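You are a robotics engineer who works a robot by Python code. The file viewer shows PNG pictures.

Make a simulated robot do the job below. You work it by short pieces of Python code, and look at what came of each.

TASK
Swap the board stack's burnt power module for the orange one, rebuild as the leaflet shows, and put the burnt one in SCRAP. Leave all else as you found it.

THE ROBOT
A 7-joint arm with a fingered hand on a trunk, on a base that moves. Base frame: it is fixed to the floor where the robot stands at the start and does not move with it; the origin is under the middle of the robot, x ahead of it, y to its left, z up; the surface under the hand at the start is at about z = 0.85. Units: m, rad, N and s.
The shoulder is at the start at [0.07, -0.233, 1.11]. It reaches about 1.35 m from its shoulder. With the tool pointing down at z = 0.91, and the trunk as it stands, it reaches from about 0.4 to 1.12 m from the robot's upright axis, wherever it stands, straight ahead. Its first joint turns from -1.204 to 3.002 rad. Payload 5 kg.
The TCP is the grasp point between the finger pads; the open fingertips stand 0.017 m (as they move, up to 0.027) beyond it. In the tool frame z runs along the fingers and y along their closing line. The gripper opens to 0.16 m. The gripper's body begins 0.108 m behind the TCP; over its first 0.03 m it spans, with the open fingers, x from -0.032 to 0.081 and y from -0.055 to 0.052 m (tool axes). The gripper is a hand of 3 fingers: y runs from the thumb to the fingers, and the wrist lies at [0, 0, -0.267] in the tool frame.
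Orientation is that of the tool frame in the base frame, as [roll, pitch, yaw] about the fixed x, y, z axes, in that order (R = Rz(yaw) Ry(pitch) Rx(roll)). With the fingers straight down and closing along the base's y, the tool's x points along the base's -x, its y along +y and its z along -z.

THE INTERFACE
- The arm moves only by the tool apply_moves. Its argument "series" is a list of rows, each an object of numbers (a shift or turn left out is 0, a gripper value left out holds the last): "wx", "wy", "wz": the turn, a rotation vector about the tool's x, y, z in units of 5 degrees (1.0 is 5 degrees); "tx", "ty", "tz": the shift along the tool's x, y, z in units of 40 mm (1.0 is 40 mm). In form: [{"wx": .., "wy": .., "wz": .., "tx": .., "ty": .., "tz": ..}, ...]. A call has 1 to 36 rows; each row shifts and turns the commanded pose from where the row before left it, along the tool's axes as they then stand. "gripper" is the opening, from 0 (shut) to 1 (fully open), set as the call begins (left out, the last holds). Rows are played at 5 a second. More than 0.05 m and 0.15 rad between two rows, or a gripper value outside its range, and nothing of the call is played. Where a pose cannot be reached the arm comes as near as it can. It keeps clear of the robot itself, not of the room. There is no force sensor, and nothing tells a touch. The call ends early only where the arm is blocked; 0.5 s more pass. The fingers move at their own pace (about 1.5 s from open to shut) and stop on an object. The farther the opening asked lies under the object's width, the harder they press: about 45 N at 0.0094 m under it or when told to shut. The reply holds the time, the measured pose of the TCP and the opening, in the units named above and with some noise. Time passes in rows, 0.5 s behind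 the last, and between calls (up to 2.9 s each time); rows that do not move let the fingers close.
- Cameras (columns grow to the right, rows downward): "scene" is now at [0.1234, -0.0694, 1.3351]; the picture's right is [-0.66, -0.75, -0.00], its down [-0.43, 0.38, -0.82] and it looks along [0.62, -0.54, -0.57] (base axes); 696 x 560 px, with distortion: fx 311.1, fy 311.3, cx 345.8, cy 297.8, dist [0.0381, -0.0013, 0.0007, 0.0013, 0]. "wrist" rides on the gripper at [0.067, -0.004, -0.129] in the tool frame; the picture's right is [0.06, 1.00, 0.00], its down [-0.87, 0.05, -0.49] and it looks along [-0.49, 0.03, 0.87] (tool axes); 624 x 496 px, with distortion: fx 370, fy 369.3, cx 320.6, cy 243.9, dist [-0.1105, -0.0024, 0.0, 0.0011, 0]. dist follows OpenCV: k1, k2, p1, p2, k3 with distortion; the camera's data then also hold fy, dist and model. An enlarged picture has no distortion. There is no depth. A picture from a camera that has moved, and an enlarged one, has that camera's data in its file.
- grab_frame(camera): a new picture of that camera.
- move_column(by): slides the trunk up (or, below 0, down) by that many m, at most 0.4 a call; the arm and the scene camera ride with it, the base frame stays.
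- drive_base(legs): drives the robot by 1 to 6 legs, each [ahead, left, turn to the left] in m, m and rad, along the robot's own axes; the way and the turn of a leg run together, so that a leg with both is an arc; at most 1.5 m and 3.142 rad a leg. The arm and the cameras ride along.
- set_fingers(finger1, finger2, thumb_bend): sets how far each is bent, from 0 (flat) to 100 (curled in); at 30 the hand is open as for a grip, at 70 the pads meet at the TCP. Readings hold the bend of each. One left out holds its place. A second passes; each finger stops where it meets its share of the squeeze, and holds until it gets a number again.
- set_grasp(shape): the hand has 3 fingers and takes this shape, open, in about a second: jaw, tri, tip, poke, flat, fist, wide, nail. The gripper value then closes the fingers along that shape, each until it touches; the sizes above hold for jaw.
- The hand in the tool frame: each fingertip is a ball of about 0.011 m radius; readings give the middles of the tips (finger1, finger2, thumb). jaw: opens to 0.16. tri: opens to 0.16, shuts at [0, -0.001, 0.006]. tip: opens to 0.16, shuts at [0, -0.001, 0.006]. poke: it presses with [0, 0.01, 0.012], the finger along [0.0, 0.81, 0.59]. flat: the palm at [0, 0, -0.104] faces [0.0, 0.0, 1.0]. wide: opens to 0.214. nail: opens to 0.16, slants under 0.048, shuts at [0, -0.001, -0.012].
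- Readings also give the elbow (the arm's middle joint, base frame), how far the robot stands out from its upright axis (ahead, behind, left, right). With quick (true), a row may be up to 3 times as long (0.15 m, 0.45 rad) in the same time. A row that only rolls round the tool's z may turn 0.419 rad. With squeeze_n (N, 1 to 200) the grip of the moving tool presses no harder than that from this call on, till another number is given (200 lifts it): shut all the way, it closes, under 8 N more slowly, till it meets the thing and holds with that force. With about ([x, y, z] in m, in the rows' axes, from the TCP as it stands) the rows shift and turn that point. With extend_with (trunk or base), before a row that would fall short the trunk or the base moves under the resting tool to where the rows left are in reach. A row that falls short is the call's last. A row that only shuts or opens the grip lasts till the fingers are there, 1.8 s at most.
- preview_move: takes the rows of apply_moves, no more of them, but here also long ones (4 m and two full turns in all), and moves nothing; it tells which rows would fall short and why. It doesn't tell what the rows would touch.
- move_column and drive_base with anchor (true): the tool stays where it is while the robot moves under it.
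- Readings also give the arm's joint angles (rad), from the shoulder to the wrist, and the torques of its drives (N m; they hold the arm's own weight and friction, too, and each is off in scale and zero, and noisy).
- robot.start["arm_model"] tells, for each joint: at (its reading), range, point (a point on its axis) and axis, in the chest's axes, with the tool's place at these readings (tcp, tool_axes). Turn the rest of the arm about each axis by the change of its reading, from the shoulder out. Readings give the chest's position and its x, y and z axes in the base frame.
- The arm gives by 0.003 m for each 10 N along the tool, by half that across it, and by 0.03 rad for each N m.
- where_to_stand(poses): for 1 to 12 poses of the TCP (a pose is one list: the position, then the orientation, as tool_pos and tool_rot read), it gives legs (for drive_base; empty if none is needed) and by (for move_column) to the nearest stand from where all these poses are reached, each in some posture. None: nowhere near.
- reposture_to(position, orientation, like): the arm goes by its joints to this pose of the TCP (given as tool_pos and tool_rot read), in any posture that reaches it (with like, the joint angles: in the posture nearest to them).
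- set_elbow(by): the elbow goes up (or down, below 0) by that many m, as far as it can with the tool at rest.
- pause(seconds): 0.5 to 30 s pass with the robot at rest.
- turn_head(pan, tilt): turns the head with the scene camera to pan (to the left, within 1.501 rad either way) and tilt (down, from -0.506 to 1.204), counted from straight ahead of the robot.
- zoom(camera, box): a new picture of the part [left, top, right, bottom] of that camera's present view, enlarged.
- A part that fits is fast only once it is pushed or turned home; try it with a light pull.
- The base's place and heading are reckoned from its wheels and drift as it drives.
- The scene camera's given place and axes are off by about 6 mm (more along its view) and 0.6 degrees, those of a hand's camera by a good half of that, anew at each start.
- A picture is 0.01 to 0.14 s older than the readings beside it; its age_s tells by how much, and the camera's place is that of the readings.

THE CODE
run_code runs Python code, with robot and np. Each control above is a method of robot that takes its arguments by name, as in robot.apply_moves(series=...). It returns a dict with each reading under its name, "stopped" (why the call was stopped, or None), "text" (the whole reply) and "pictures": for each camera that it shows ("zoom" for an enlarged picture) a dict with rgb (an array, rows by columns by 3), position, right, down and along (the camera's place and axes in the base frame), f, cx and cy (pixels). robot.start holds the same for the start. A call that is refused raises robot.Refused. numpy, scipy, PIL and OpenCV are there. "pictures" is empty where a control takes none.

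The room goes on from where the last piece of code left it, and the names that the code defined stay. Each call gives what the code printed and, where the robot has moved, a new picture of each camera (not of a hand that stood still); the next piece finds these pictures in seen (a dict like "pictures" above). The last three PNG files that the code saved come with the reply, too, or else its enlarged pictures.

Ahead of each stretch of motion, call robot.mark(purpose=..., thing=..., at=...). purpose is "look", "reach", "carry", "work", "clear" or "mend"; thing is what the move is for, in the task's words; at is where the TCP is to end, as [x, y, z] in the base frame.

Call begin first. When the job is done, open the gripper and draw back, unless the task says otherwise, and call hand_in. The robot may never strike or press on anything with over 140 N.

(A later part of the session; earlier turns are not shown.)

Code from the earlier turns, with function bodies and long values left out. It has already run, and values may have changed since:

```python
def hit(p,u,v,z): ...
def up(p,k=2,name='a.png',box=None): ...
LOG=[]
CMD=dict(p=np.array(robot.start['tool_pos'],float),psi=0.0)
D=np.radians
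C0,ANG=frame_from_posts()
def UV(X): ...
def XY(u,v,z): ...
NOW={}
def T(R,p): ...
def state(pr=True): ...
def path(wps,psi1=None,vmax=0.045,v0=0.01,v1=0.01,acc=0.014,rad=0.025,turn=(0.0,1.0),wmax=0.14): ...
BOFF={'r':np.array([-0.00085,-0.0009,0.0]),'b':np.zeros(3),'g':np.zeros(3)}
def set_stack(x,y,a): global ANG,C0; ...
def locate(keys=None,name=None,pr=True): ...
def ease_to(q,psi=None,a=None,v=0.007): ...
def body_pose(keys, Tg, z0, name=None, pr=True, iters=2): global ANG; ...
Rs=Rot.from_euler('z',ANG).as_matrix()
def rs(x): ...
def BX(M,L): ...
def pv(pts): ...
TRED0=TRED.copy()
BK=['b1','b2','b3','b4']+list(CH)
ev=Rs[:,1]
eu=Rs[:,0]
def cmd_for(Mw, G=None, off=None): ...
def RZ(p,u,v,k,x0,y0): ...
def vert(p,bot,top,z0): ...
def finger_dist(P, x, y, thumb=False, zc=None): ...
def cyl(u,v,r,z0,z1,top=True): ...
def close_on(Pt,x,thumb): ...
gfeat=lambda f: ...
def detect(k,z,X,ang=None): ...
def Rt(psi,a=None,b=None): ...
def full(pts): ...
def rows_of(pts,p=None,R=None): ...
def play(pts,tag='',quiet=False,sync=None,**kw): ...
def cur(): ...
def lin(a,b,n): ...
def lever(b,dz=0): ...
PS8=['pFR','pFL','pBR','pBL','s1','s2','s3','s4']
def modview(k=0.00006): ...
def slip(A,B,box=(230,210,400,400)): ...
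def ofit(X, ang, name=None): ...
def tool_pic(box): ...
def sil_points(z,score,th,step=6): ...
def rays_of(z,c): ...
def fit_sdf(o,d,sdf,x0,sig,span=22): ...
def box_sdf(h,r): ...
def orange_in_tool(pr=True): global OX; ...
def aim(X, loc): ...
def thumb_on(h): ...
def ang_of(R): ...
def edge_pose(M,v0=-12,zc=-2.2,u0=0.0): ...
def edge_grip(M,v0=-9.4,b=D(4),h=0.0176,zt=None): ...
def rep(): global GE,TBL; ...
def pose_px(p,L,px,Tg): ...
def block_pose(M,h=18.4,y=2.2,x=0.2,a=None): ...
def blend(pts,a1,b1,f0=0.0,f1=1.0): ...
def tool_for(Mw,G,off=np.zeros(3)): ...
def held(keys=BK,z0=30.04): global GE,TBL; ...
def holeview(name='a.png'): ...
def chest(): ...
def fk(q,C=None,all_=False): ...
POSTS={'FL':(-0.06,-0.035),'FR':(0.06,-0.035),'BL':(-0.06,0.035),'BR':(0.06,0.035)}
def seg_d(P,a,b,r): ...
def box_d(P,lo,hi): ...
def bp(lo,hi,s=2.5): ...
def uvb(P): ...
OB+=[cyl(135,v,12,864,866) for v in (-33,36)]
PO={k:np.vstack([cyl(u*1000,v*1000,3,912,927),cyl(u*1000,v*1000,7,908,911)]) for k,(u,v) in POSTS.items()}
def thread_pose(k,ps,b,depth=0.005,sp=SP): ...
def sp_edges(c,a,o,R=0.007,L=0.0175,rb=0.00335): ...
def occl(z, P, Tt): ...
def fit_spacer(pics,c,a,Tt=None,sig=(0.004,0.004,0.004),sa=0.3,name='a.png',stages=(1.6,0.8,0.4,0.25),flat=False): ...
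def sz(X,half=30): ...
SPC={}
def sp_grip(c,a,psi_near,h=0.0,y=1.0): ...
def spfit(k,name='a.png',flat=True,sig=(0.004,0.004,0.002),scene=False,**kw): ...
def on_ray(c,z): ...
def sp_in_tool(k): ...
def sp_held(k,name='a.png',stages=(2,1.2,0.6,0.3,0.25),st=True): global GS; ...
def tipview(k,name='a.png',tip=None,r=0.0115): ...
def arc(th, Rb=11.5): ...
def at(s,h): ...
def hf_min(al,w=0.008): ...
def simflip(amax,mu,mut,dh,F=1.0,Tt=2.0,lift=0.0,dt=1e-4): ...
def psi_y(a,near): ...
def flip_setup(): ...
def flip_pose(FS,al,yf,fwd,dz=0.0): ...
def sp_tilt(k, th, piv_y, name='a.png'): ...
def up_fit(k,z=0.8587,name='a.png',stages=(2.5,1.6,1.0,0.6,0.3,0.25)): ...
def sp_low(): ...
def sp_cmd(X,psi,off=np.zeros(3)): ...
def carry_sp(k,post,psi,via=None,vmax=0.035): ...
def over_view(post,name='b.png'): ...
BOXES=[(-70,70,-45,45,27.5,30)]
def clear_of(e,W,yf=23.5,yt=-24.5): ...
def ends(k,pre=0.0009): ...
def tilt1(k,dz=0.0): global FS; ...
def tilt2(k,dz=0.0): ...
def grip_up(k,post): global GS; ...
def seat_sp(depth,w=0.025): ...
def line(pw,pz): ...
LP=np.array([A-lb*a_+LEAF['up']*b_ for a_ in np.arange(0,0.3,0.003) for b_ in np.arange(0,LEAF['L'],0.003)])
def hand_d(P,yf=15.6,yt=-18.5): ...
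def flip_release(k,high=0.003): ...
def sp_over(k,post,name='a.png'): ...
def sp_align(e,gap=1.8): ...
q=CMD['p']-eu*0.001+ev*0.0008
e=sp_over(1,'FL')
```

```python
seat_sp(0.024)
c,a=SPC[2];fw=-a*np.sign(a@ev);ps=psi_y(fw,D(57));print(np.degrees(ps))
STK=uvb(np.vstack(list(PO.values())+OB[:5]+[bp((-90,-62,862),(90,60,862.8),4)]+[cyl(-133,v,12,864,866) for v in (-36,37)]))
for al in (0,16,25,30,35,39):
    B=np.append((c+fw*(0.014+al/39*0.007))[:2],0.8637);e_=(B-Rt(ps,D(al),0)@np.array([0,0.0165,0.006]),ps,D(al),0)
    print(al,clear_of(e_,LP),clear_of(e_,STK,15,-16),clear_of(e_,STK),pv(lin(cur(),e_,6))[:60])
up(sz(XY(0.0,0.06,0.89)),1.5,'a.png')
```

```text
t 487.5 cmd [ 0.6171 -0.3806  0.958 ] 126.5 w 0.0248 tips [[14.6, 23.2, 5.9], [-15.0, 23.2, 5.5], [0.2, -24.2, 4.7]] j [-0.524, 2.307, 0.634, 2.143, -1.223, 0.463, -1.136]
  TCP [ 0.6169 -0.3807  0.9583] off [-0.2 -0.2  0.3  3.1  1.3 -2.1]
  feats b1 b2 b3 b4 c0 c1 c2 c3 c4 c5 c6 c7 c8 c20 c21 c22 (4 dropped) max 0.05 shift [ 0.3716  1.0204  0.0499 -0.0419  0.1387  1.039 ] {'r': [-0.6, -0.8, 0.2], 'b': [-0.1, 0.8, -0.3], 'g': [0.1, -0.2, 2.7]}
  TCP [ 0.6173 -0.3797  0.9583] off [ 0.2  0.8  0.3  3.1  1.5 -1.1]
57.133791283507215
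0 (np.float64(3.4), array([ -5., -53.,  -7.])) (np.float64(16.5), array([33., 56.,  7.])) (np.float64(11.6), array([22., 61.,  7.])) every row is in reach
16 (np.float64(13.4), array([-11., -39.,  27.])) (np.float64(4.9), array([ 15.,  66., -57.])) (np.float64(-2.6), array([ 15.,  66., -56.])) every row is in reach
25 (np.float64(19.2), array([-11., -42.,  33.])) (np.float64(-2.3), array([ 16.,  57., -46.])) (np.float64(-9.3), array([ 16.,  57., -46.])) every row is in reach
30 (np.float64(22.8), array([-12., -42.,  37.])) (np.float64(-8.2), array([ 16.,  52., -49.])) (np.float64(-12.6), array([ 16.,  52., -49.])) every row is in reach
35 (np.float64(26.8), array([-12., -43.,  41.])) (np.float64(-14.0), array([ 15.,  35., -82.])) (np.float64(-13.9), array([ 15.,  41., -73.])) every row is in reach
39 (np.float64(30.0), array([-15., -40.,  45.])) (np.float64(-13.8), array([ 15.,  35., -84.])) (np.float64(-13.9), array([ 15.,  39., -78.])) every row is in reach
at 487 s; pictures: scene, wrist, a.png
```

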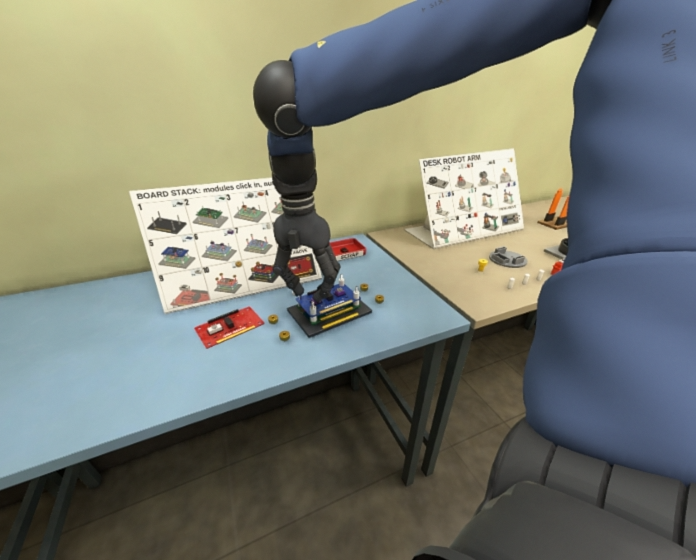

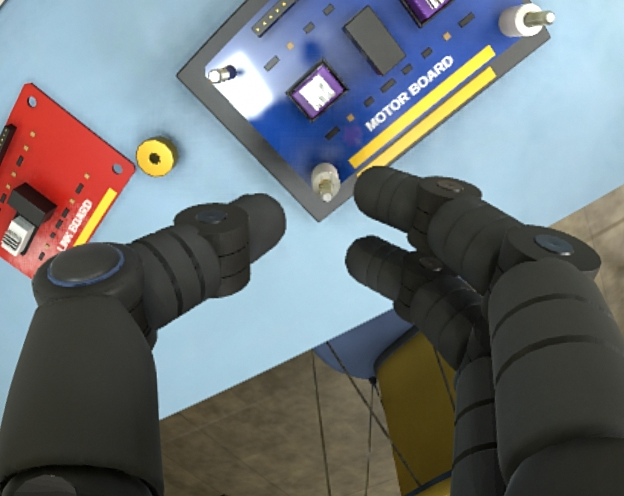

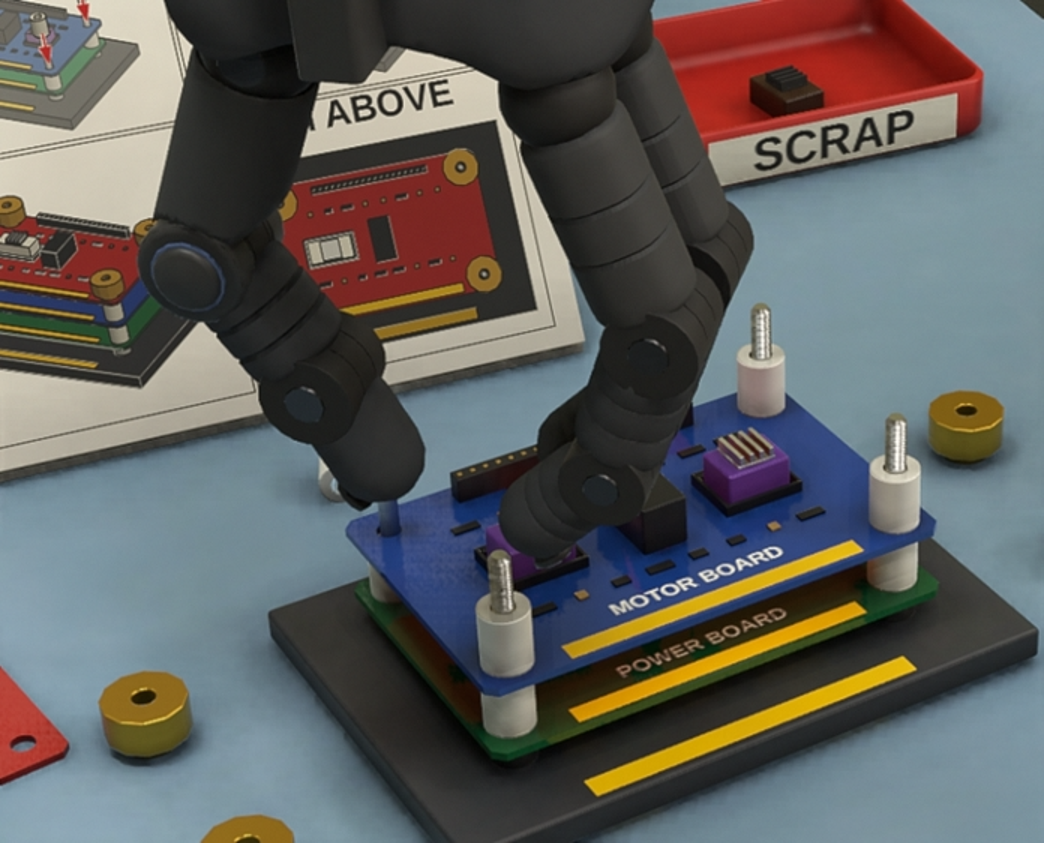

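```python
RED=np.array([BX(TRED0,p) for p in np.vstack([bp((-70,-45,0),(70,45,0.1),5),bp((-7,-14,12),(7,14,15)),bp((-38,36.5,6),(38,40.5,8))])])
W2=np.vstack([STK,RED])
for psd in (40,30,20,10,0,-10,130,145):
    ps_=D(psd);fw_=Rt(ps_,0,0)[:,1];o=[];seq=[]
    for al in (0,16,28,39):
        B=np.append((c+fw_*(0.014+al/39*0.007))[:2],0.8637);e_=(B-Rt(ps_,D(al),0)@np.array([0,0.0165,0.006]),ps_,D(al),0);seq.append(e_)
        o.append((clear_of(e_,LP)[0],clear_of(e_,W2)[0]))
    print(psd,[(float(x),float(y)) for x,y in o],pv(lin(cur(),seq[0],8)+lin(seq[0],seq[-1],6))[:80])
```

```text
40 [(7.6, 13.2), (15.2, 4.3), (22.8, -1.3), (30.9, -7.9)] every row is in reach
30 [(10.6, 15.3), (17.3, 7.6), (24.6, 3.5), (32.3, -3.3)] every row is in reach
20 [(14.7, 18.9), (20.2, 12.7), (27.1, 9.8), (34.2, 4.1)] would fall short: row 14 (row 14: joint 2, 5 at its end (1 is at the shoulder); 
10 [(19.6, 24.0), (23.9, 19.6), (30.2, 17.6), (30.7, 14.9)] would fall short: row 14 (row 14: joint 2, 5 at its end (1 is at the shoulder); 
0 [(24.3, 30.5), (25.0, 27.9), (25.3, 26.5), (25.5, 25.7)] would fall short: row 13, 14 (row 13: joint 2, 5 at its end (1 is at the shoulde
-10 [(20.6, 37.2), (20.5, 36.1), (20.5, 35.5), (20.5, 33.8)] would fall short: row 13, 14 (row 13: joint 2, 5 at its end (1 is at the shoulde
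130 [(16.5, 14.7), (21.6, 6.5), (28.3, 0.3), (33.9, -4.6)] every row is in reach
145 [(23.9, 20.0), (25.5, 14.3), (25.7, 11.5), (26.0, 4.4)] every row is in reach
at 487 s; pictures: scene, wrist
```

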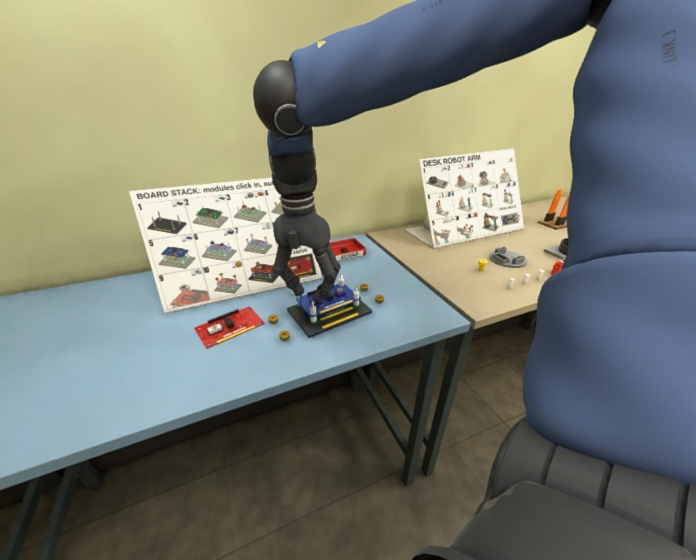

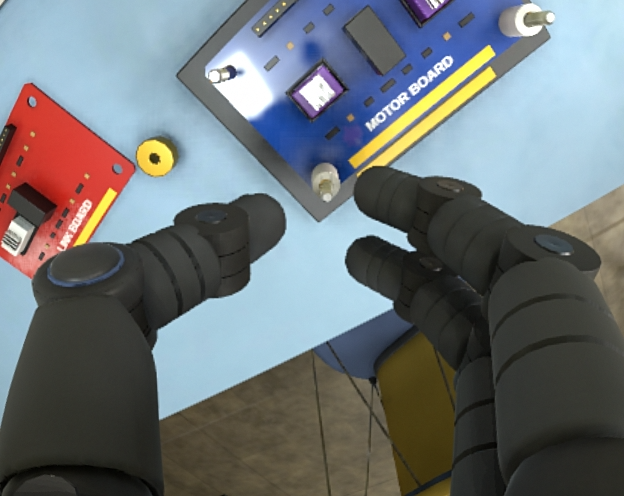

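```python
def flip_seq(c,ps0,ps1,sh,B0=None):
    out=[];fw0=Rt(ps0,0,0)[:,1];B0=np.append((c+fw0*0.014)[:2],0.8637) if B0 is None else B0
    for al,f,yf in ((2,0,15.8),(5,0.08,15.8),(8,0.28,15.8),(11,0.52,15.8),(13.5,0.76,15.8),(15,0.94,15.8),(16,1,15.8),(20,1,15.2),(25,1,14.2),(30,1,13.2),(35,1,12.6),(39,1,12.4)):
        ps_=ps0+(ps1-ps0)*f;B=B0+sh*f+Rt(ps1,0,0)[:,1]*al/16*0.003*(al>16)*(al-16)/23*0.55+[0,0,(hf_min(D(al))-hf_min(D(-0.5)))/1000]
        out.append((B-Rt(ps_,D(al),0)@np.array([0,yf/1000,0.006]),ps_,D(al),0.0))
    return out
ps0=psi_y(fw,D(57))
for psd in (45,40,35):
    for du,dv in ((-20,10),(-28,10),(-35,8),(-35,15)):
        sq=flip_seq(c,ps0,D(psd),eu*du/1000+ev*dv/1000)
        e_=sq[-1];rel=(e_[0]+Rt(e_[1],0,0)[:,1]*0.006+[0,0,0.007],*e_[1:])
        print(psd,du,dv,min(clear_of(e,LP,16,-17)[0] for e in sq),min(clear_of(e,W2,16,-17)[0] for e in sq),clear_of(rel,W2)[0],pv(lin(cur(),sq[0],8)+sq)[:40])
```

```text
45 -20 10 11.5 -0.1 -4.3 every row is in reach
45 -28 10 11.5 -0.1 -3.9 every row is in reach
45 -35 8 11.5 0.2 -2.2 every row is in reach
45 -35 15 9.8 5.3 2.8 every row is in reach
40 -20 10 11.5 1.2 -3.0 every row is in reach
40 -28 10 11.5 2.0 -0.8 every row is in reach
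40 -35 8 11.5 3.3 1.8 every row is in reach
40 -35 15 10.8 8.7 7.0 every row is in reach
35 -20 10 11.5 2.9 -0.3 every row is in reach
35 -28 10 11.5 5.0 3.2 every row is in reach
35 -35 8 11.5 6.7 4.1 every row is in reach
35 -35 15 11.5 12.3 8.5 every row is in reach
at 487 s; pictures: scene, wrist
```

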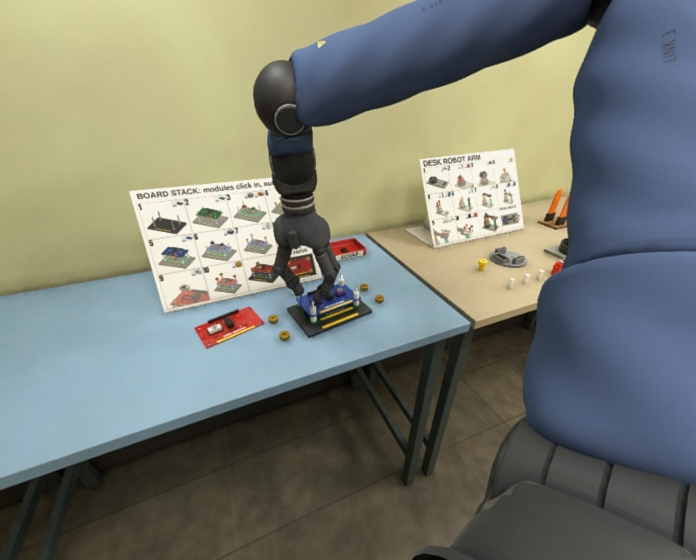

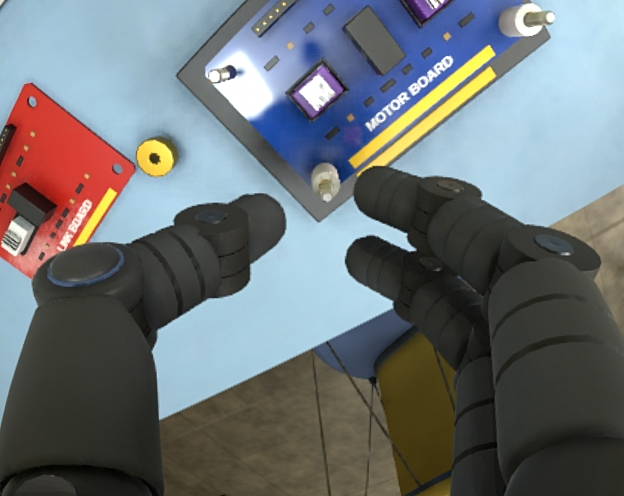

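```python
top=np.append((c-fw*0.0022)[:2],0.8905)
robot.mark(purpose='reach',thing='spacer',at=[float(x) for x in top-[0,0,0.022]])
pts=blend(path([XY(-0.045,0.10,0.962),np.append((top+fw*0.004)[:2],0.93),top],ps0,vmax=0.03,v0=0.008,v1=0.004,rad=[0.02,0.015],turn=(0,0.7),wmax=0.135),D(-0.5),0.0,0,0.7)
cl=[(float(clear_of(e,LP)[0]),float(clear_of(e,STK)[0])) for e in full(pts)];print(cl)
assert min(min(x) for x in cl)>6
play(pts,'to S2',gripper=0.0215/0.16)
state();spfit(2,stages=(3,2,1.2,0.6,0.3,0.25))
```

```text
[(182.4, 16.1), (167.7, 12.8), (153.5, 14.5), (138.8, 17.7), (124.3, 23.0), (110.4, 15.4), (97.0, 16.5), (84.0, 26.7), (70.0, 32.5), (54.5, 28.2), (32.1, 26.6), (19.3, 21.8), (13.7, 20.1)]
  resync [1.1 0.8 0.4] [ 0.4  0.  -0.3]
t 490.4 cmd [ 0.769  -0.4314  0.8905] 57.1 w 0.0213 tips [[14.7, 20.6, 7.1], [-14.7, 21.8, 6.8], [0.7, -23.2, 5.0]] j [-0.81, 2.363, 0.677, 1.738, -1.189, 0.459, -0.187]
  TCP [ 0.7702 -0.4314  0.8916] off [ 1.2 -0.   1.1 -0.5  1.8 -0.6]
  spacer uvz [-39.31 121.4  857.41] axis [0.416 0.909 0.   ] inliers 1.00
  in tool [-0.17  4.2  34.2 ] axis [ 0.007 -1.    -0.01 ]
at 490 s; pictures: scene, wrist, a.png
```

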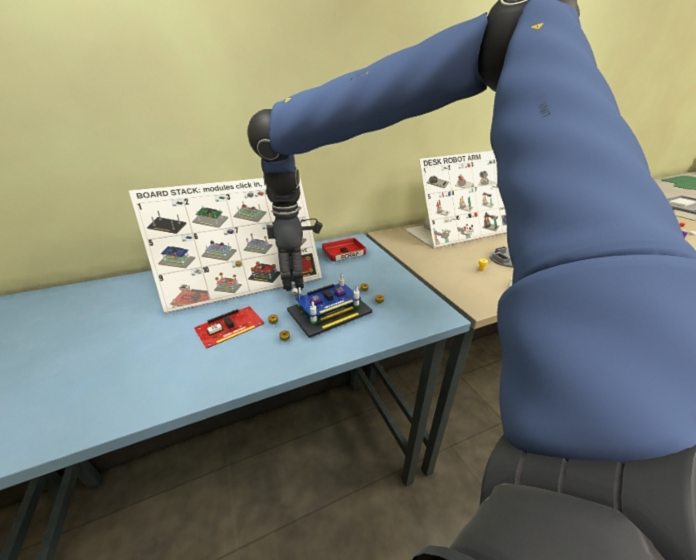

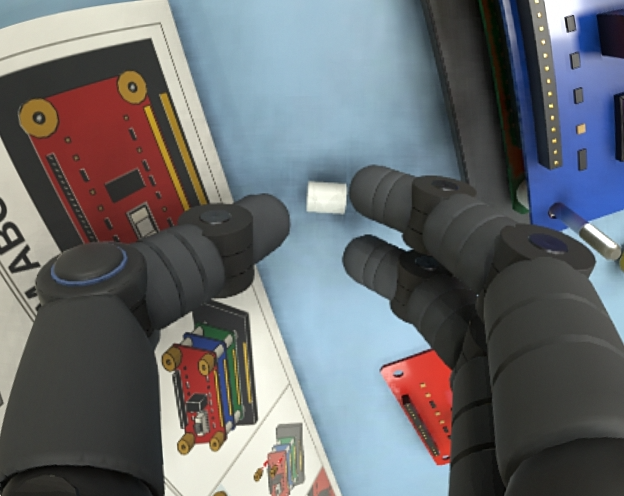

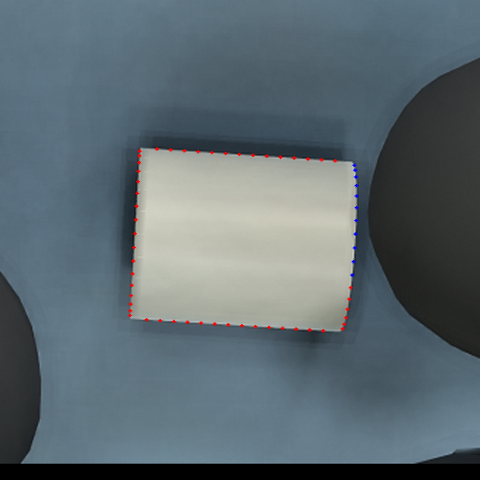

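```python
q=aim(SPC[2][0],(0,2.5,13.6))
play(ease_to(q,CMD['psi']-0.007,v=0.009),'S2 down')
state();spfit(2,stages=(3,2,1.2,0.6,0.3,0.25))
```

```text
t 491.5 cmd [ 0.7674 -0.4302  0.8699] 56.7 w 0.0213 tips [[14.7, 20.6, 7.1], [-14.7, 21.8, 6.8], [0.7, -23.2, 5.0]] j [-0.833, 2.356, 0.672, 1.752, -1.164, 0.436, -0.166]
  TCP [ 0.767  -0.4305  0.8705] off [-0.5 -0.3  0.6  1.3  3.2  0.3]
  spacer uvz [-39.52 121.27 857.19] axis [0.414 0.91  0.   ] inliers 1.00
  in tool [-1.22  1.43 13.36] axis [0.001 1.    0.012]
at 492 s; pictures: scene, wrist, a.png
```

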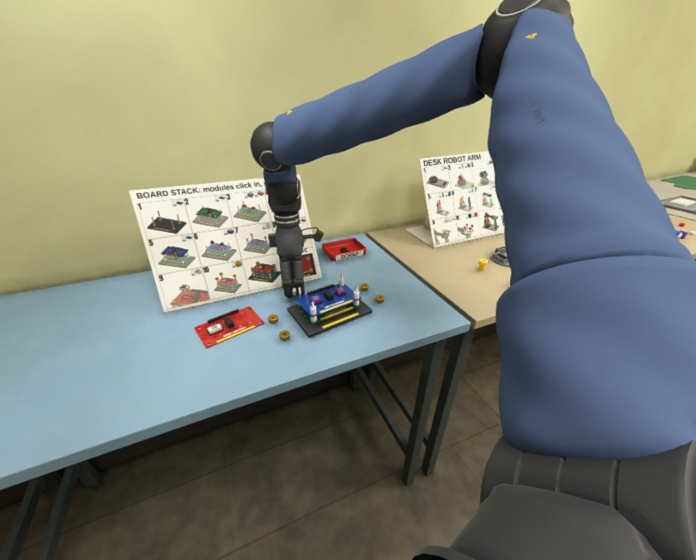

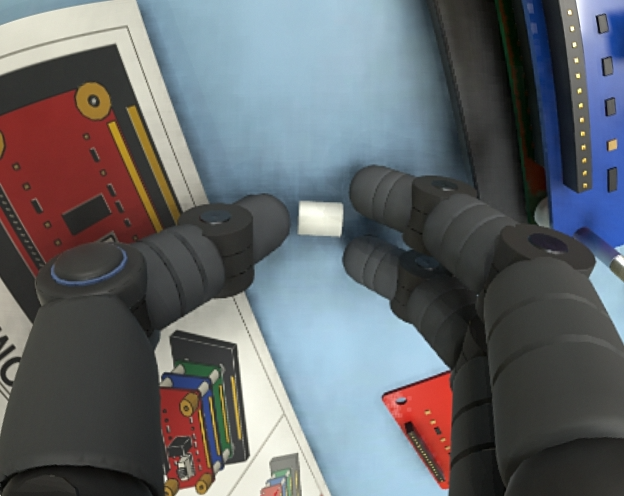

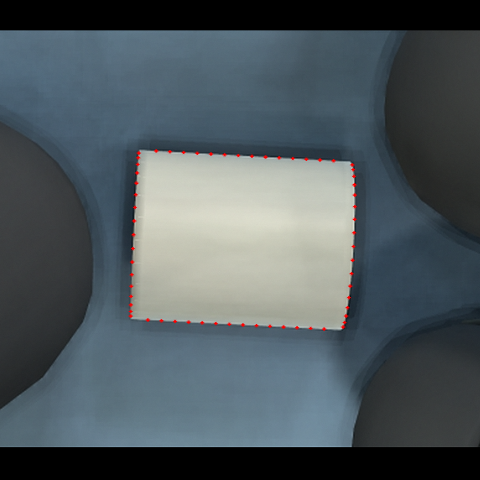

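```python
ends(2,pre=0.0004)
```

```text
t 492.4 cmd [ 0.7687 -0.4299  0.8671] 56.7 w 0.0105 tips [[14.5, 15.3, 6.6], [-14.4, 16.4, 7.6], [-0.4, -17.7, 4.6]] j [-0.836, 2.36, 0.674, 1.751, -1.161, 0.433, -0.162]
  TCP [ 0.7695 -0.4292  0.8687] off [ 0.8  0.7  1.7 -0.9  0.9 -3. ]
  spacer uvz [-40.92 121.04 856.97] axis [0.424 0.906 0.008] inliers 0.91
  in tool [ 0.05  3.68 11.8 ] axis [ 0.006 -1.    -0.017]
at 493 s; pictures: scene, wrist, a.png
```

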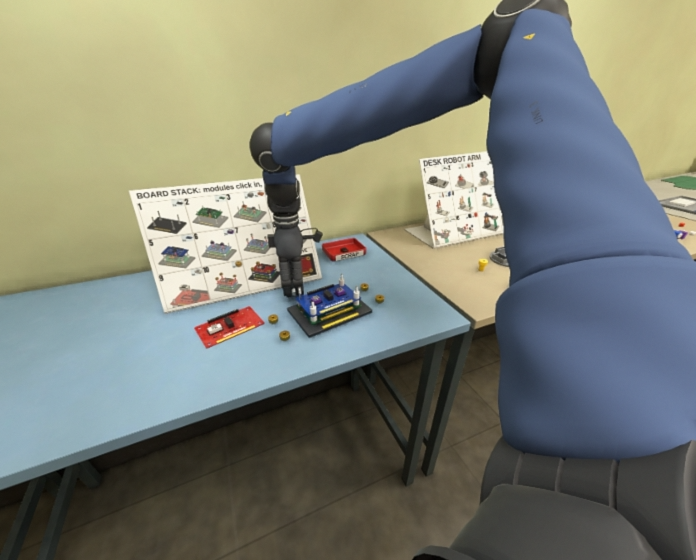

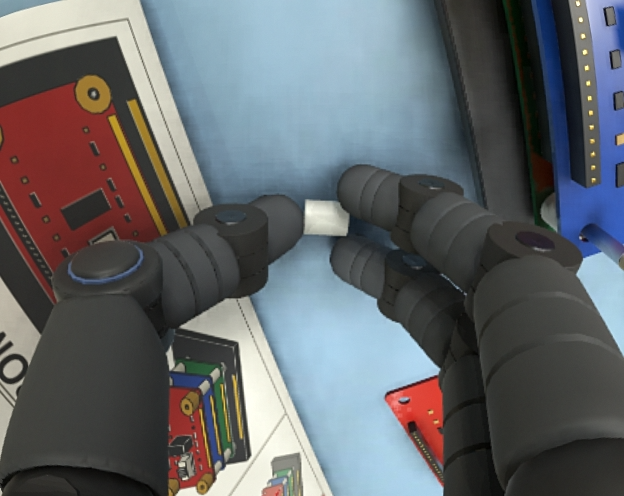

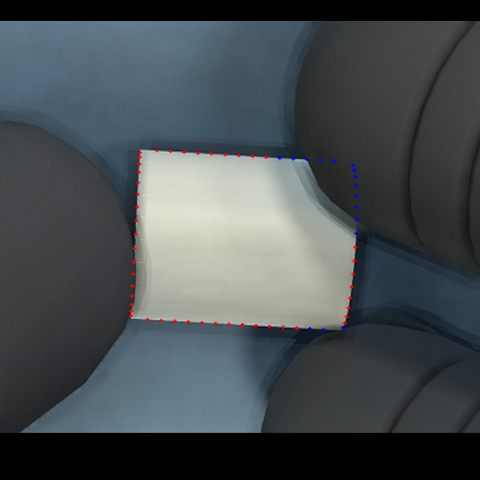

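```python
FS=flip_setup();FS['zt']=0.8502
sh=-eu*0.034+ev*0.015
sq=flip_seq(SPC[2][0],CMD['psi'],D(35),sh,FS['B']-[0,0,0.0003])
print(min(clear_of(e,LP,16,-17)[0] for e in sq),min(clear_of(e,W2,16,-17)[0] for e in sq))
robot.mark(purpose='work',thing='spacer',at=[float(x) for x in sq[-1][0]])
play(sq[:7],'S2 tilt 1',sync=False)
FS.update(psi=D(35),fw=Rt(D(35),0,0)[:,1]);FS['B']=FS['B']+sh-FS['fw']*0.003-[0,0,0.0003]
state();sp_tilt(2,D(25),0.008)
```

```text
10.3 11.8
t 494.5 cmd [ 0.7832 -0.4009  0.8706] 35.0 w 0.0125 tips [[14.7, 15.2, 6.2], [-15.6, 15.5, 6.3], [-0.2, -17.8, 5.2]] j [-0.852, 2.443, 0.721, 1.873, -1.21, 0.147, 0.4]
  TCP [ 0.7843 -0.4004  0.8712] off [ 1.1  0.5  0.6  1.4  0.6 -2. ]
  spacer uvz [-70.24 135.14 858.9 ] axis [-0.697 -0.671 -0.253] inliers 1.00
  in tool [-0.33  3.22 11.88] axis [ 0.006  1.    -0.022]
  tipped 14.6
at 494 s; pictures: scene, wrist, a.png
```

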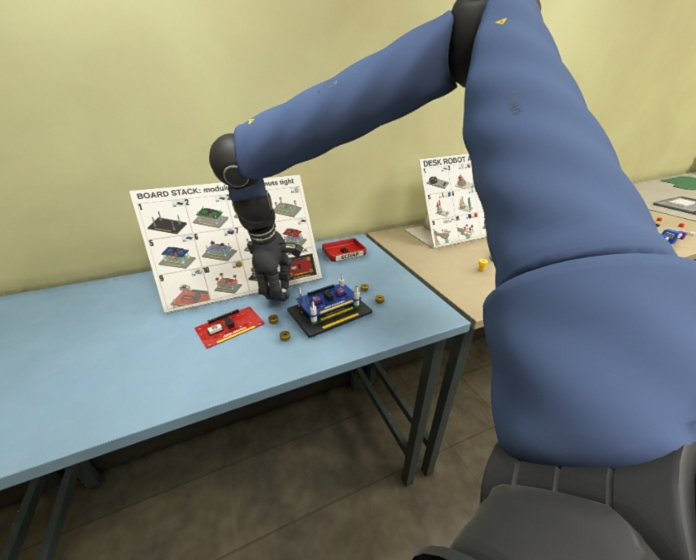

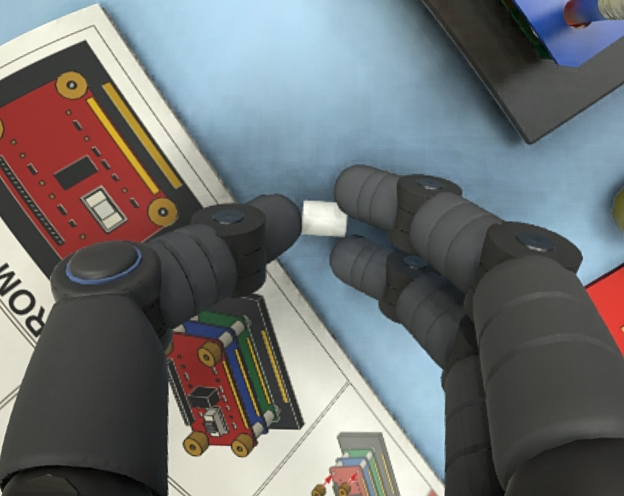

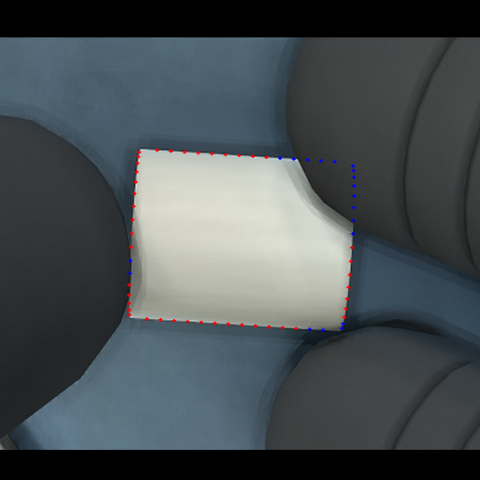

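```python
import inspect
robot.mark(purpose='work',thing='spacer',at=[float(x) for x in flip_pose(FS,D(39),0.0124,39/16*0.003,0)[0]])
tilt2(2)
```

```text
t 496.0 cmd [ 0.7763 -0.3911  0.8728] 35.0 w 0.0018 tips [[14.6, 8.9, 5.9], [-15.3, 9.5, 5.9], [0.4, -13.5, 5.8]] j [-0.918, 2.562, 0.763, 2.033, -1.414, -0.225, 0.695]
  TCP [ 0.7765 -0.391   0.8719] off [ 0.2  0.1 -0.9  0.7  2.8  0.3]
  spacer uvz [-75.79 128.67 859.84] axis [-0.341 -0.298 -0.891] inliers 0.97
  in tool [-0.5   4.55 11.79] axis [ 0.022 -0.912 -0.41 ]
  tipped 63.0
at 496 s; pictures: scene, wrist, a.png, b.png
```

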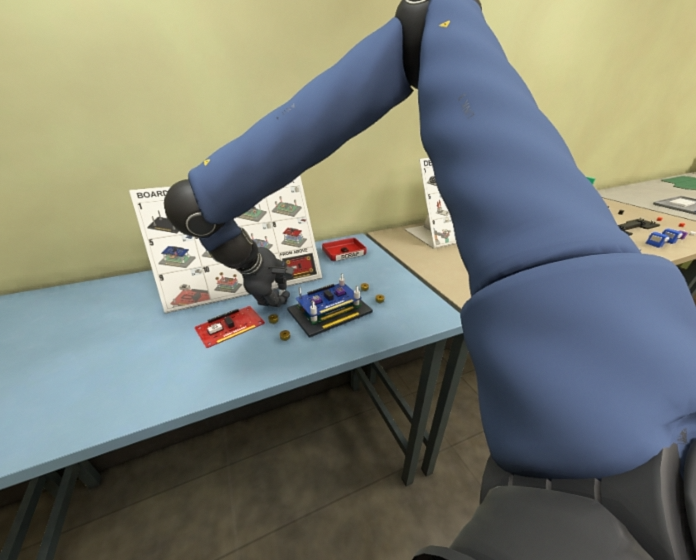

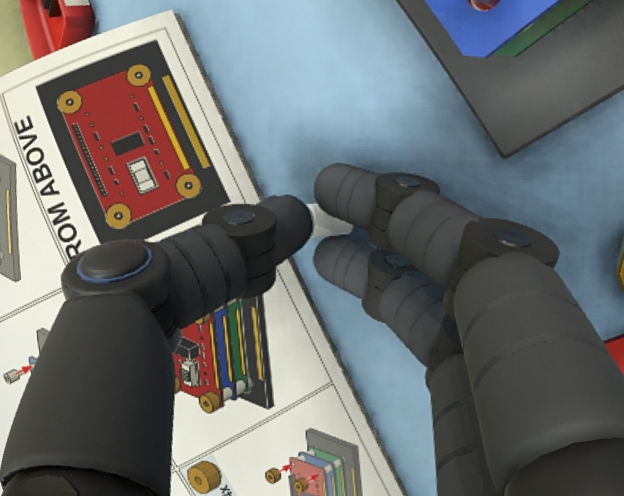

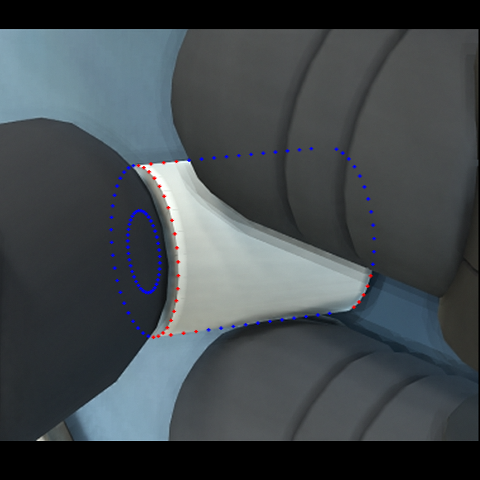

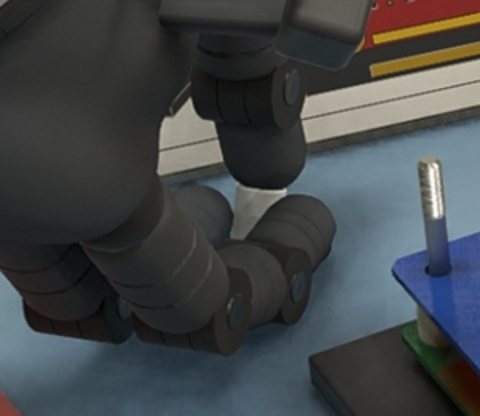

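```python
def flip_rel_pts(k,high=0.003):
    c,a=SPC[k];fw=FS['fw'];a=a*np.sign(a@fw);u=np.cross(np.cross(a,[0,0,1.]),a);u/=np.linalg.norm(u)
    piv=c+a*0.00875-u*0.007;cu=np.append((piv+fw*0.007)[:2],0.8587)
    al=CMD['tilt'];f0=(CMD['p']+Rt(CMD['psi'])@np.array([0,0.0124,0.006])-FS['B'])@fw
    end=np.append((cu-fw*0.0042-NOW['off'])[:2],FS['B'][2]+0.006+high)
    f1=(end+Rt(FS['psi'],D(-1),0)@np.array([0,0.0236,0.006])-FS['B'])@fw
    pts=[flip_pose(FS,al,0.018,f0+0.006,0.001),flip_pose(FS,al-D(2),0.0236,f0+0.012,0.002)]
    n=int(np.ceil((al-D(1))/0.135));pts+=[flip_pose(FS,al-D(2)+(D(1)-al)*(i+1)/n,0.0236,f0+0.012+(f1-f0-0.012)*(i+1)/n,0.002+(high-0.002)*(i+1)/n) for i in range(n)]
    return pts,cu,f0,f1
pts,cu,f0,f1=flip_rel_pts(2)
print(UV(cu),f0,f1)
for e in pts: print(UV(e[0]).round(1),np.degrees(e[2]).round(1),clear_of(e,LP),clear_of(e,STK),clear_of(e,cyl_pts) if 'cyl_pts' in globals() else '')
```

```text
[-79.1408 125.3257 858.7   ] 0.00731250000000002 0.021820894415249755
[-79.3 124.4 877.3] 39.0 (np.float64(26.0), array([-21., -35.,  39.])) (np.float64(8.8), array([ 23.,  75., -46.])) 
[-80.  123.7 880.4] 37.0 (np.float64(27.5), array([-22., -38.,  40.])) (np.float64(10.6), array([ 23.,  78., -41.])) 
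[-78.6 125.  878.4] 29.4 (np.float64(22.7), array([-18., -39.,  36.])) (np.float64(12.5), array([ 39.,  54., -12.])) 
[-77.5 126.1 876.8] 21.8 (np.float64(18.8), array([-17., -41.,  30.])) (np.float64(12.9), array([39., 56., -7.])) 
[-76.6 126.9 874.8] 14.2 (np.float64(15.3), array([-15., -40.,  27.])) (np.float64(13.9), array([39., 57., -2.])) 
[-76.  127.5 872.3] 6.6 (np.float64(13.0), array([-14., -41.,  21.])) (np.float64(15.7), array([39., 57.,  3.])) 
[-75.7 127.8 869.5] -1.0 (np.float64(10.0), array([-18., -53.,  -6.])) (np.float64(17.8), array([39., 57.,  8.])) 
at 496 s; pictures: none, as the robot has not moved
```

```python
robot.mark(purpose='reach',thing='spacer',at=[float(x) for x in pts[-1][0]])
flip_release(2,0.003)
up_fit(2)
```

```text
0.00731250000000002 0.021820894415249755
t 497.7 cmd [ 0.7782 -0.3938  0.8695] 35.0 w 0.0243 tips [[14.8, 21.3, 7.1], [-14.5, 23.3, 5.6], [-0.1, -24.8, 5.1]] j [-0.906, 2.368, 0.792, 1.738, -1.216, 0.415, 0.244]
  TCP [ 0.7792 -0.3936  0.8699] off [ 1.   0.3  0.4  0.7  0.2 -0.3]
  spacer uvz [-78.76 126.39 858.54] axis [ 0.002 -0.     1.   ] inliers 0.90
  in tool [-0.15  3.31 11.4 ] axis [ 0.002  0.017 -1.   ]
at 498 s; pictures: scene, wrist, a.png
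```

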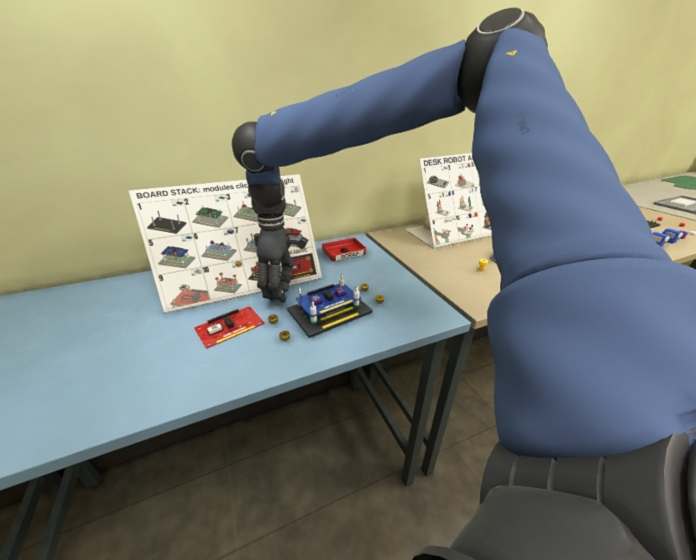

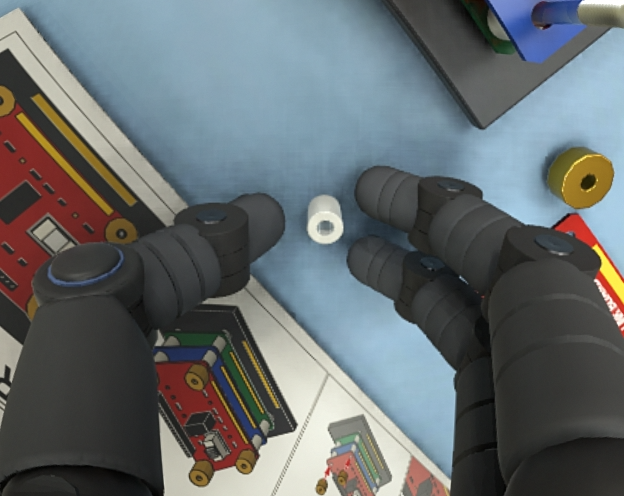

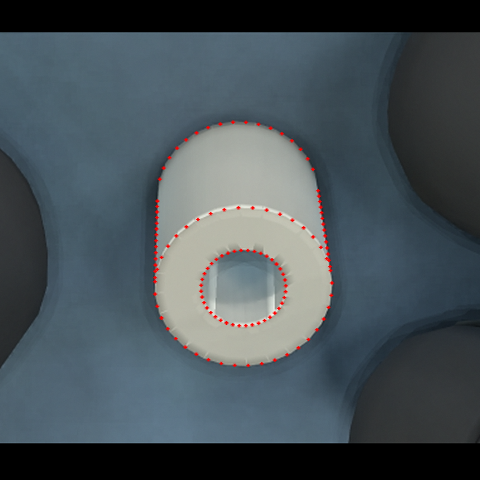

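```python
print(BOXES)
print([ (l.get('tag'),np.round(np.degrees(l['psi']),1) if 'psi' in l else None) for l in LOG[-40:]])
```

```text
[(-70, 70, -45, 45, 27.5, 30)]
[('spacer to BR', None), ('S4 align', None), ('S4 enter', None), ('S4 down post', None), ('S4 let go', None), ('to S3', None), ('S3 down', None), ('ends', None), ('tilt 1', None), ('tilt 2', None), ('flip release', None), ('grip spacer', None), ('lift spacer', None), ('spacer to FR', None), ('S3 enter', None), ('spacer down post', None), ('spacer let go', None), ('to S1', None), ('roll S1', None), ('roll S1 again', None), ('push S1', None), ('S1 down', None), ('ends', None), ('tilt 1', None), ('tilt 2', None), ('flip release', None), ('S1 round', None), ('grip spacer', None), ('lift spacer', None), ('spacer to FL', None), ('spacer align', None), ('S1 enter', None), ('spacer down post', None), ('spacer let go', None), ('to S2', None), ('S2 down', None), ('ends', None), ('S2 tilt 1', None), ('tilt 2', None), ('flip release', None)]
at 498 s; pictures: none, as the robot has not moved
```

```python
z=sz(XY(0,0,0.895),70)
im=z['rgb'].copy()
print(im.shape)
up(z,1.6,'a.png')
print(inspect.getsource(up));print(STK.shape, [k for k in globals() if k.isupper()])
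```

```text
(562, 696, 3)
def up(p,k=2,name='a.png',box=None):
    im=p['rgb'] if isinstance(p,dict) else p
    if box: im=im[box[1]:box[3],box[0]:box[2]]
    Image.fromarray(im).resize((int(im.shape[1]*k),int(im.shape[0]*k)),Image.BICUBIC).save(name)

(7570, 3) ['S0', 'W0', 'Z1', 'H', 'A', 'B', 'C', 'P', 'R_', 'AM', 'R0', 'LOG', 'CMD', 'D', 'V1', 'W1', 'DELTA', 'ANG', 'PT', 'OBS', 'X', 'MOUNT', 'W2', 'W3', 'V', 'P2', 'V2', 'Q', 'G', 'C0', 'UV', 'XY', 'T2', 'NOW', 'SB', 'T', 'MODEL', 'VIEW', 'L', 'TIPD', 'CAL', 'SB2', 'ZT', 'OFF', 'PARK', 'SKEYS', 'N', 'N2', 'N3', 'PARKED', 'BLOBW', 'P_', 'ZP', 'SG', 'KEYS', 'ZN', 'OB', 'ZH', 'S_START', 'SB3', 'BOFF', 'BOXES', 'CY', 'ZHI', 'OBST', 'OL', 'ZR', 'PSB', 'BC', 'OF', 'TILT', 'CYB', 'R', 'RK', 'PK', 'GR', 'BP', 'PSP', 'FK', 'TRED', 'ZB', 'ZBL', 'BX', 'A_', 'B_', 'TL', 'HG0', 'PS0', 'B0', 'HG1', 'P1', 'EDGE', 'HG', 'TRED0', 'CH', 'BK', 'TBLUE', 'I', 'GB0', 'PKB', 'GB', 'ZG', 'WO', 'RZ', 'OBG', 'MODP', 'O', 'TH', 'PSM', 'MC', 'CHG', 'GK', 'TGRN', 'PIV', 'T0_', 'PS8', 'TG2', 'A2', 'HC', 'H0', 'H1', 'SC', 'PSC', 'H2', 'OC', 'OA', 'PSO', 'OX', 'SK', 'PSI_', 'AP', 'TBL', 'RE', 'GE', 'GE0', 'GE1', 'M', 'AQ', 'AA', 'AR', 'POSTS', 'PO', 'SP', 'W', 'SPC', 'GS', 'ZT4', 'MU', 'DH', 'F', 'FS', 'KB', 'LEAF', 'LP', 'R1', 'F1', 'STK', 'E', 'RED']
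at 498 s; pictures: a.png
```

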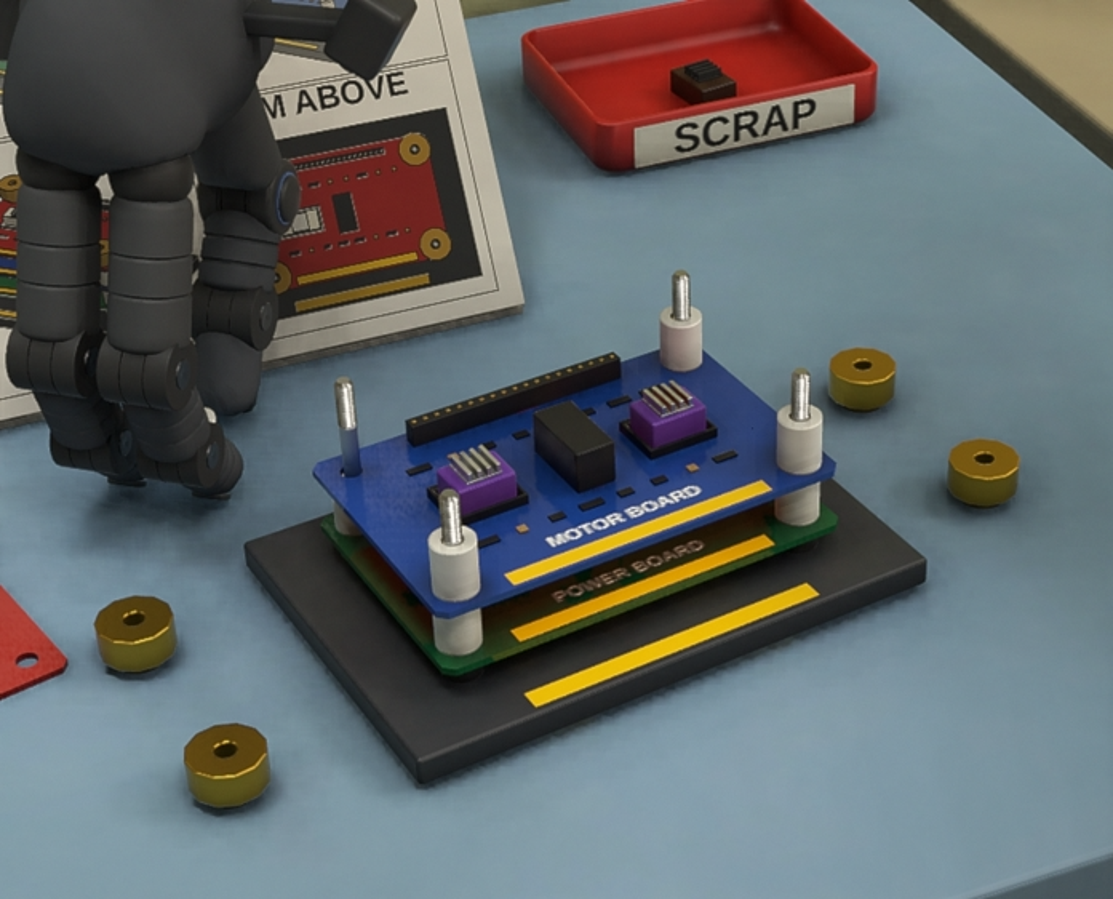

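```python
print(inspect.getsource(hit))
for nm,px,h in [('sockL',(428,493),0.8962),('sockR',(527,492),0.8962),('hdrL',(407,423),0.9012),('modtopL',(436,474),0.903),('modtopR',(517,476),0.903)]:
    print(nm,UV(hit(z,np.array(px)/1.6,h)).round(1))
OBL=uvb(np.vstack([bp((-38,36.5,893),(38,41.5,901.5),1.5),bp((-48,-12,893),(-20,12,904),1.5),bp((-42,-7,904),(-26,7,909),1.5),bp((-7,-14,893),(7,14,908.5)),cyl(-60,-35,7,893,911),cyl(-60,-35,3,911,927)]))
Xs=XY(-0.06,0.035,0.8932+0.00875)
for ps in range(-30,131,10):
    out=[]
    for dz in (0.0,0.004,0.007):
        R=Rt(D(ps),D(-1),0);p=Xs+[0,0,dz]-R@np.array([0,4.2,9.9])/1000
        out+=[clear_of((p,D(ps),D(-1),0),OBL,13.5,-14.3)[0],clear_of((p,D(ps),D(-1),0),OBL,23.5,-24.5)[0]]
    print(ps,np.round(out,1))
```

```text
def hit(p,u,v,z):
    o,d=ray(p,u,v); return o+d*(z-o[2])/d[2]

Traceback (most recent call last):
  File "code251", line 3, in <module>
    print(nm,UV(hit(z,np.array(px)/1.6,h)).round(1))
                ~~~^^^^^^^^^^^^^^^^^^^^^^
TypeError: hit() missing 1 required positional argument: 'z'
at 498 s; pictures: none, as the robot has not moved
```

```python
for nm,px,h in [('sockL',(428,493),0.8962),('sockR',(527,492),0.8962),('hdrL',(407,423),0.9012),('modtopL',(436,474),0.903),('modtopR',(517,476),0.903),('post',(345,378),0.927)]:
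    print(nm,UV(hit(z,*(np.array(px)/1.6),h)).round(1))
OBL=uvb(np.vstack([bp((-38,36.5,893),(38,41.5,901.5),1.5),bp((-48,-12,893),(-20,12,904),1.5),bp((-42,-7,904),(-26,7,909),1.5),bp((-7,-14,893),(7,14,908.5)),cyl(-60,-35,7,893,911),cyl(-60,-35,3,911,927)]))
Xs=XY(-0.06,0.035,0.8932+0.00875)
for ps in range(-30,131,10):
    out=[]
    for dz in (0.0,0.004,0.007):
        Rr=Rt(D(ps),D(-1),0);p=Xs+[0,0,dz]-Rr@np.array([0,4.2,9.9])/1000
        out+=[clear_of((p,D(ps),D(-1),0),OBL,13.5,-14.3)[0],clear_of((p,D(ps),D(-1),0),OBL,23.5,-24.5)[0]]
    print(ps,np.round(out,1))
```

```text
sockL [-47.2   8.1 896.2]
sockR [-21.5  -7.6 896.2]
hdrL [-38.6  39.2 901.2]
modtopL [-44.6   6.8 903. ]
modtopR [-24.4  -7.3 903. ]
post [-59.1  35.5 927. ]
-30 [-0.6  1.3  1.8  2.6  3.2  3.2]
-20 [-3.2 -2.7 -0.7  0.1 -0.4  1.4]
-10 [-4.9 -5.9 -1.4 -2.1 -0.7 -0.3]
0 [-5.  -6.3 -1.5 -2.3 -0.6 -0.7]
10 [-4.6 -5.6 -1.2 -1.9 -0.8 -0.6]
20 [-3.3 -2.5 -0.5  0.2 -0.4  2.7]
30 [-1.   1.1  1.5  3.2  2.1  5.2]
40 [-1.2  3.   0.4  4.2  2.3  5.7]
50 [-2.3 -1.1 -0.3  0.5  0.4  2.5]
60 [-2.9 -5.1 -0.5 -2.6  0.9 -0.3]
70 [-2.4 -7.8  0.3 -4.1  2.  -1.2]
80 [-1.6 -6.6  1.5 -3.4  3.8 -1.2]
90 [-0.6 -5.3  2.6 -2.3  4.8 -0.2]
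100 [-2.  -2.9  0.7 -0.6  2.8  1.3]
110 [-3.8 -0.6 -0.6  1.6 -0.5  3.7]
120 [-4.1 -2.  -0.8  0.6 -0.6  2.3]
130 [-3.7 -5.  -0.7 -1.3  0.4 -0.6]
at 498 s; pictures: none, as the robot has not moved
```

```python
grip_up(2,'BL')
```

```text
TCP [ 0.7805 -0.3943  0.8689] off [ 1.6  0.1  1.  -0.3  0.1 -0.4]
  spacer uvz [-80.73 127.11 858.73] axis [0.01  0.004 1.   ] inliers 0.84
  in tool [-1.44  5.64 10.31] axis [ 0.005  0.007 -1.   ]
t 500.1 cmd [ 0.7789 -0.3945  0.89  ] 35.0 w 0.0003 tips [[15.1, 9.0, 5.1], [-16.0, 11.8, 7.3], [0.0, -12.6, 4.8]] j [-0.855, 2.389, 0.744, 1.737, -1.196, 0.457, 0.244]
  TCP [ 0.7791 -0.3939  0.8899] off [ 0.2  0.6 -0.1  2.8  1.5  0.1]
  spacer uvz [-80.62 125.52 879.95] axis [-0.035 -0.017  0.999] inliers 0.77
  in tool [-1.1   5.44 10.05] axis [ 0.013 -0.058  0.998]
at 500 s; pictures: scene, wrist, b.png, a.png
```

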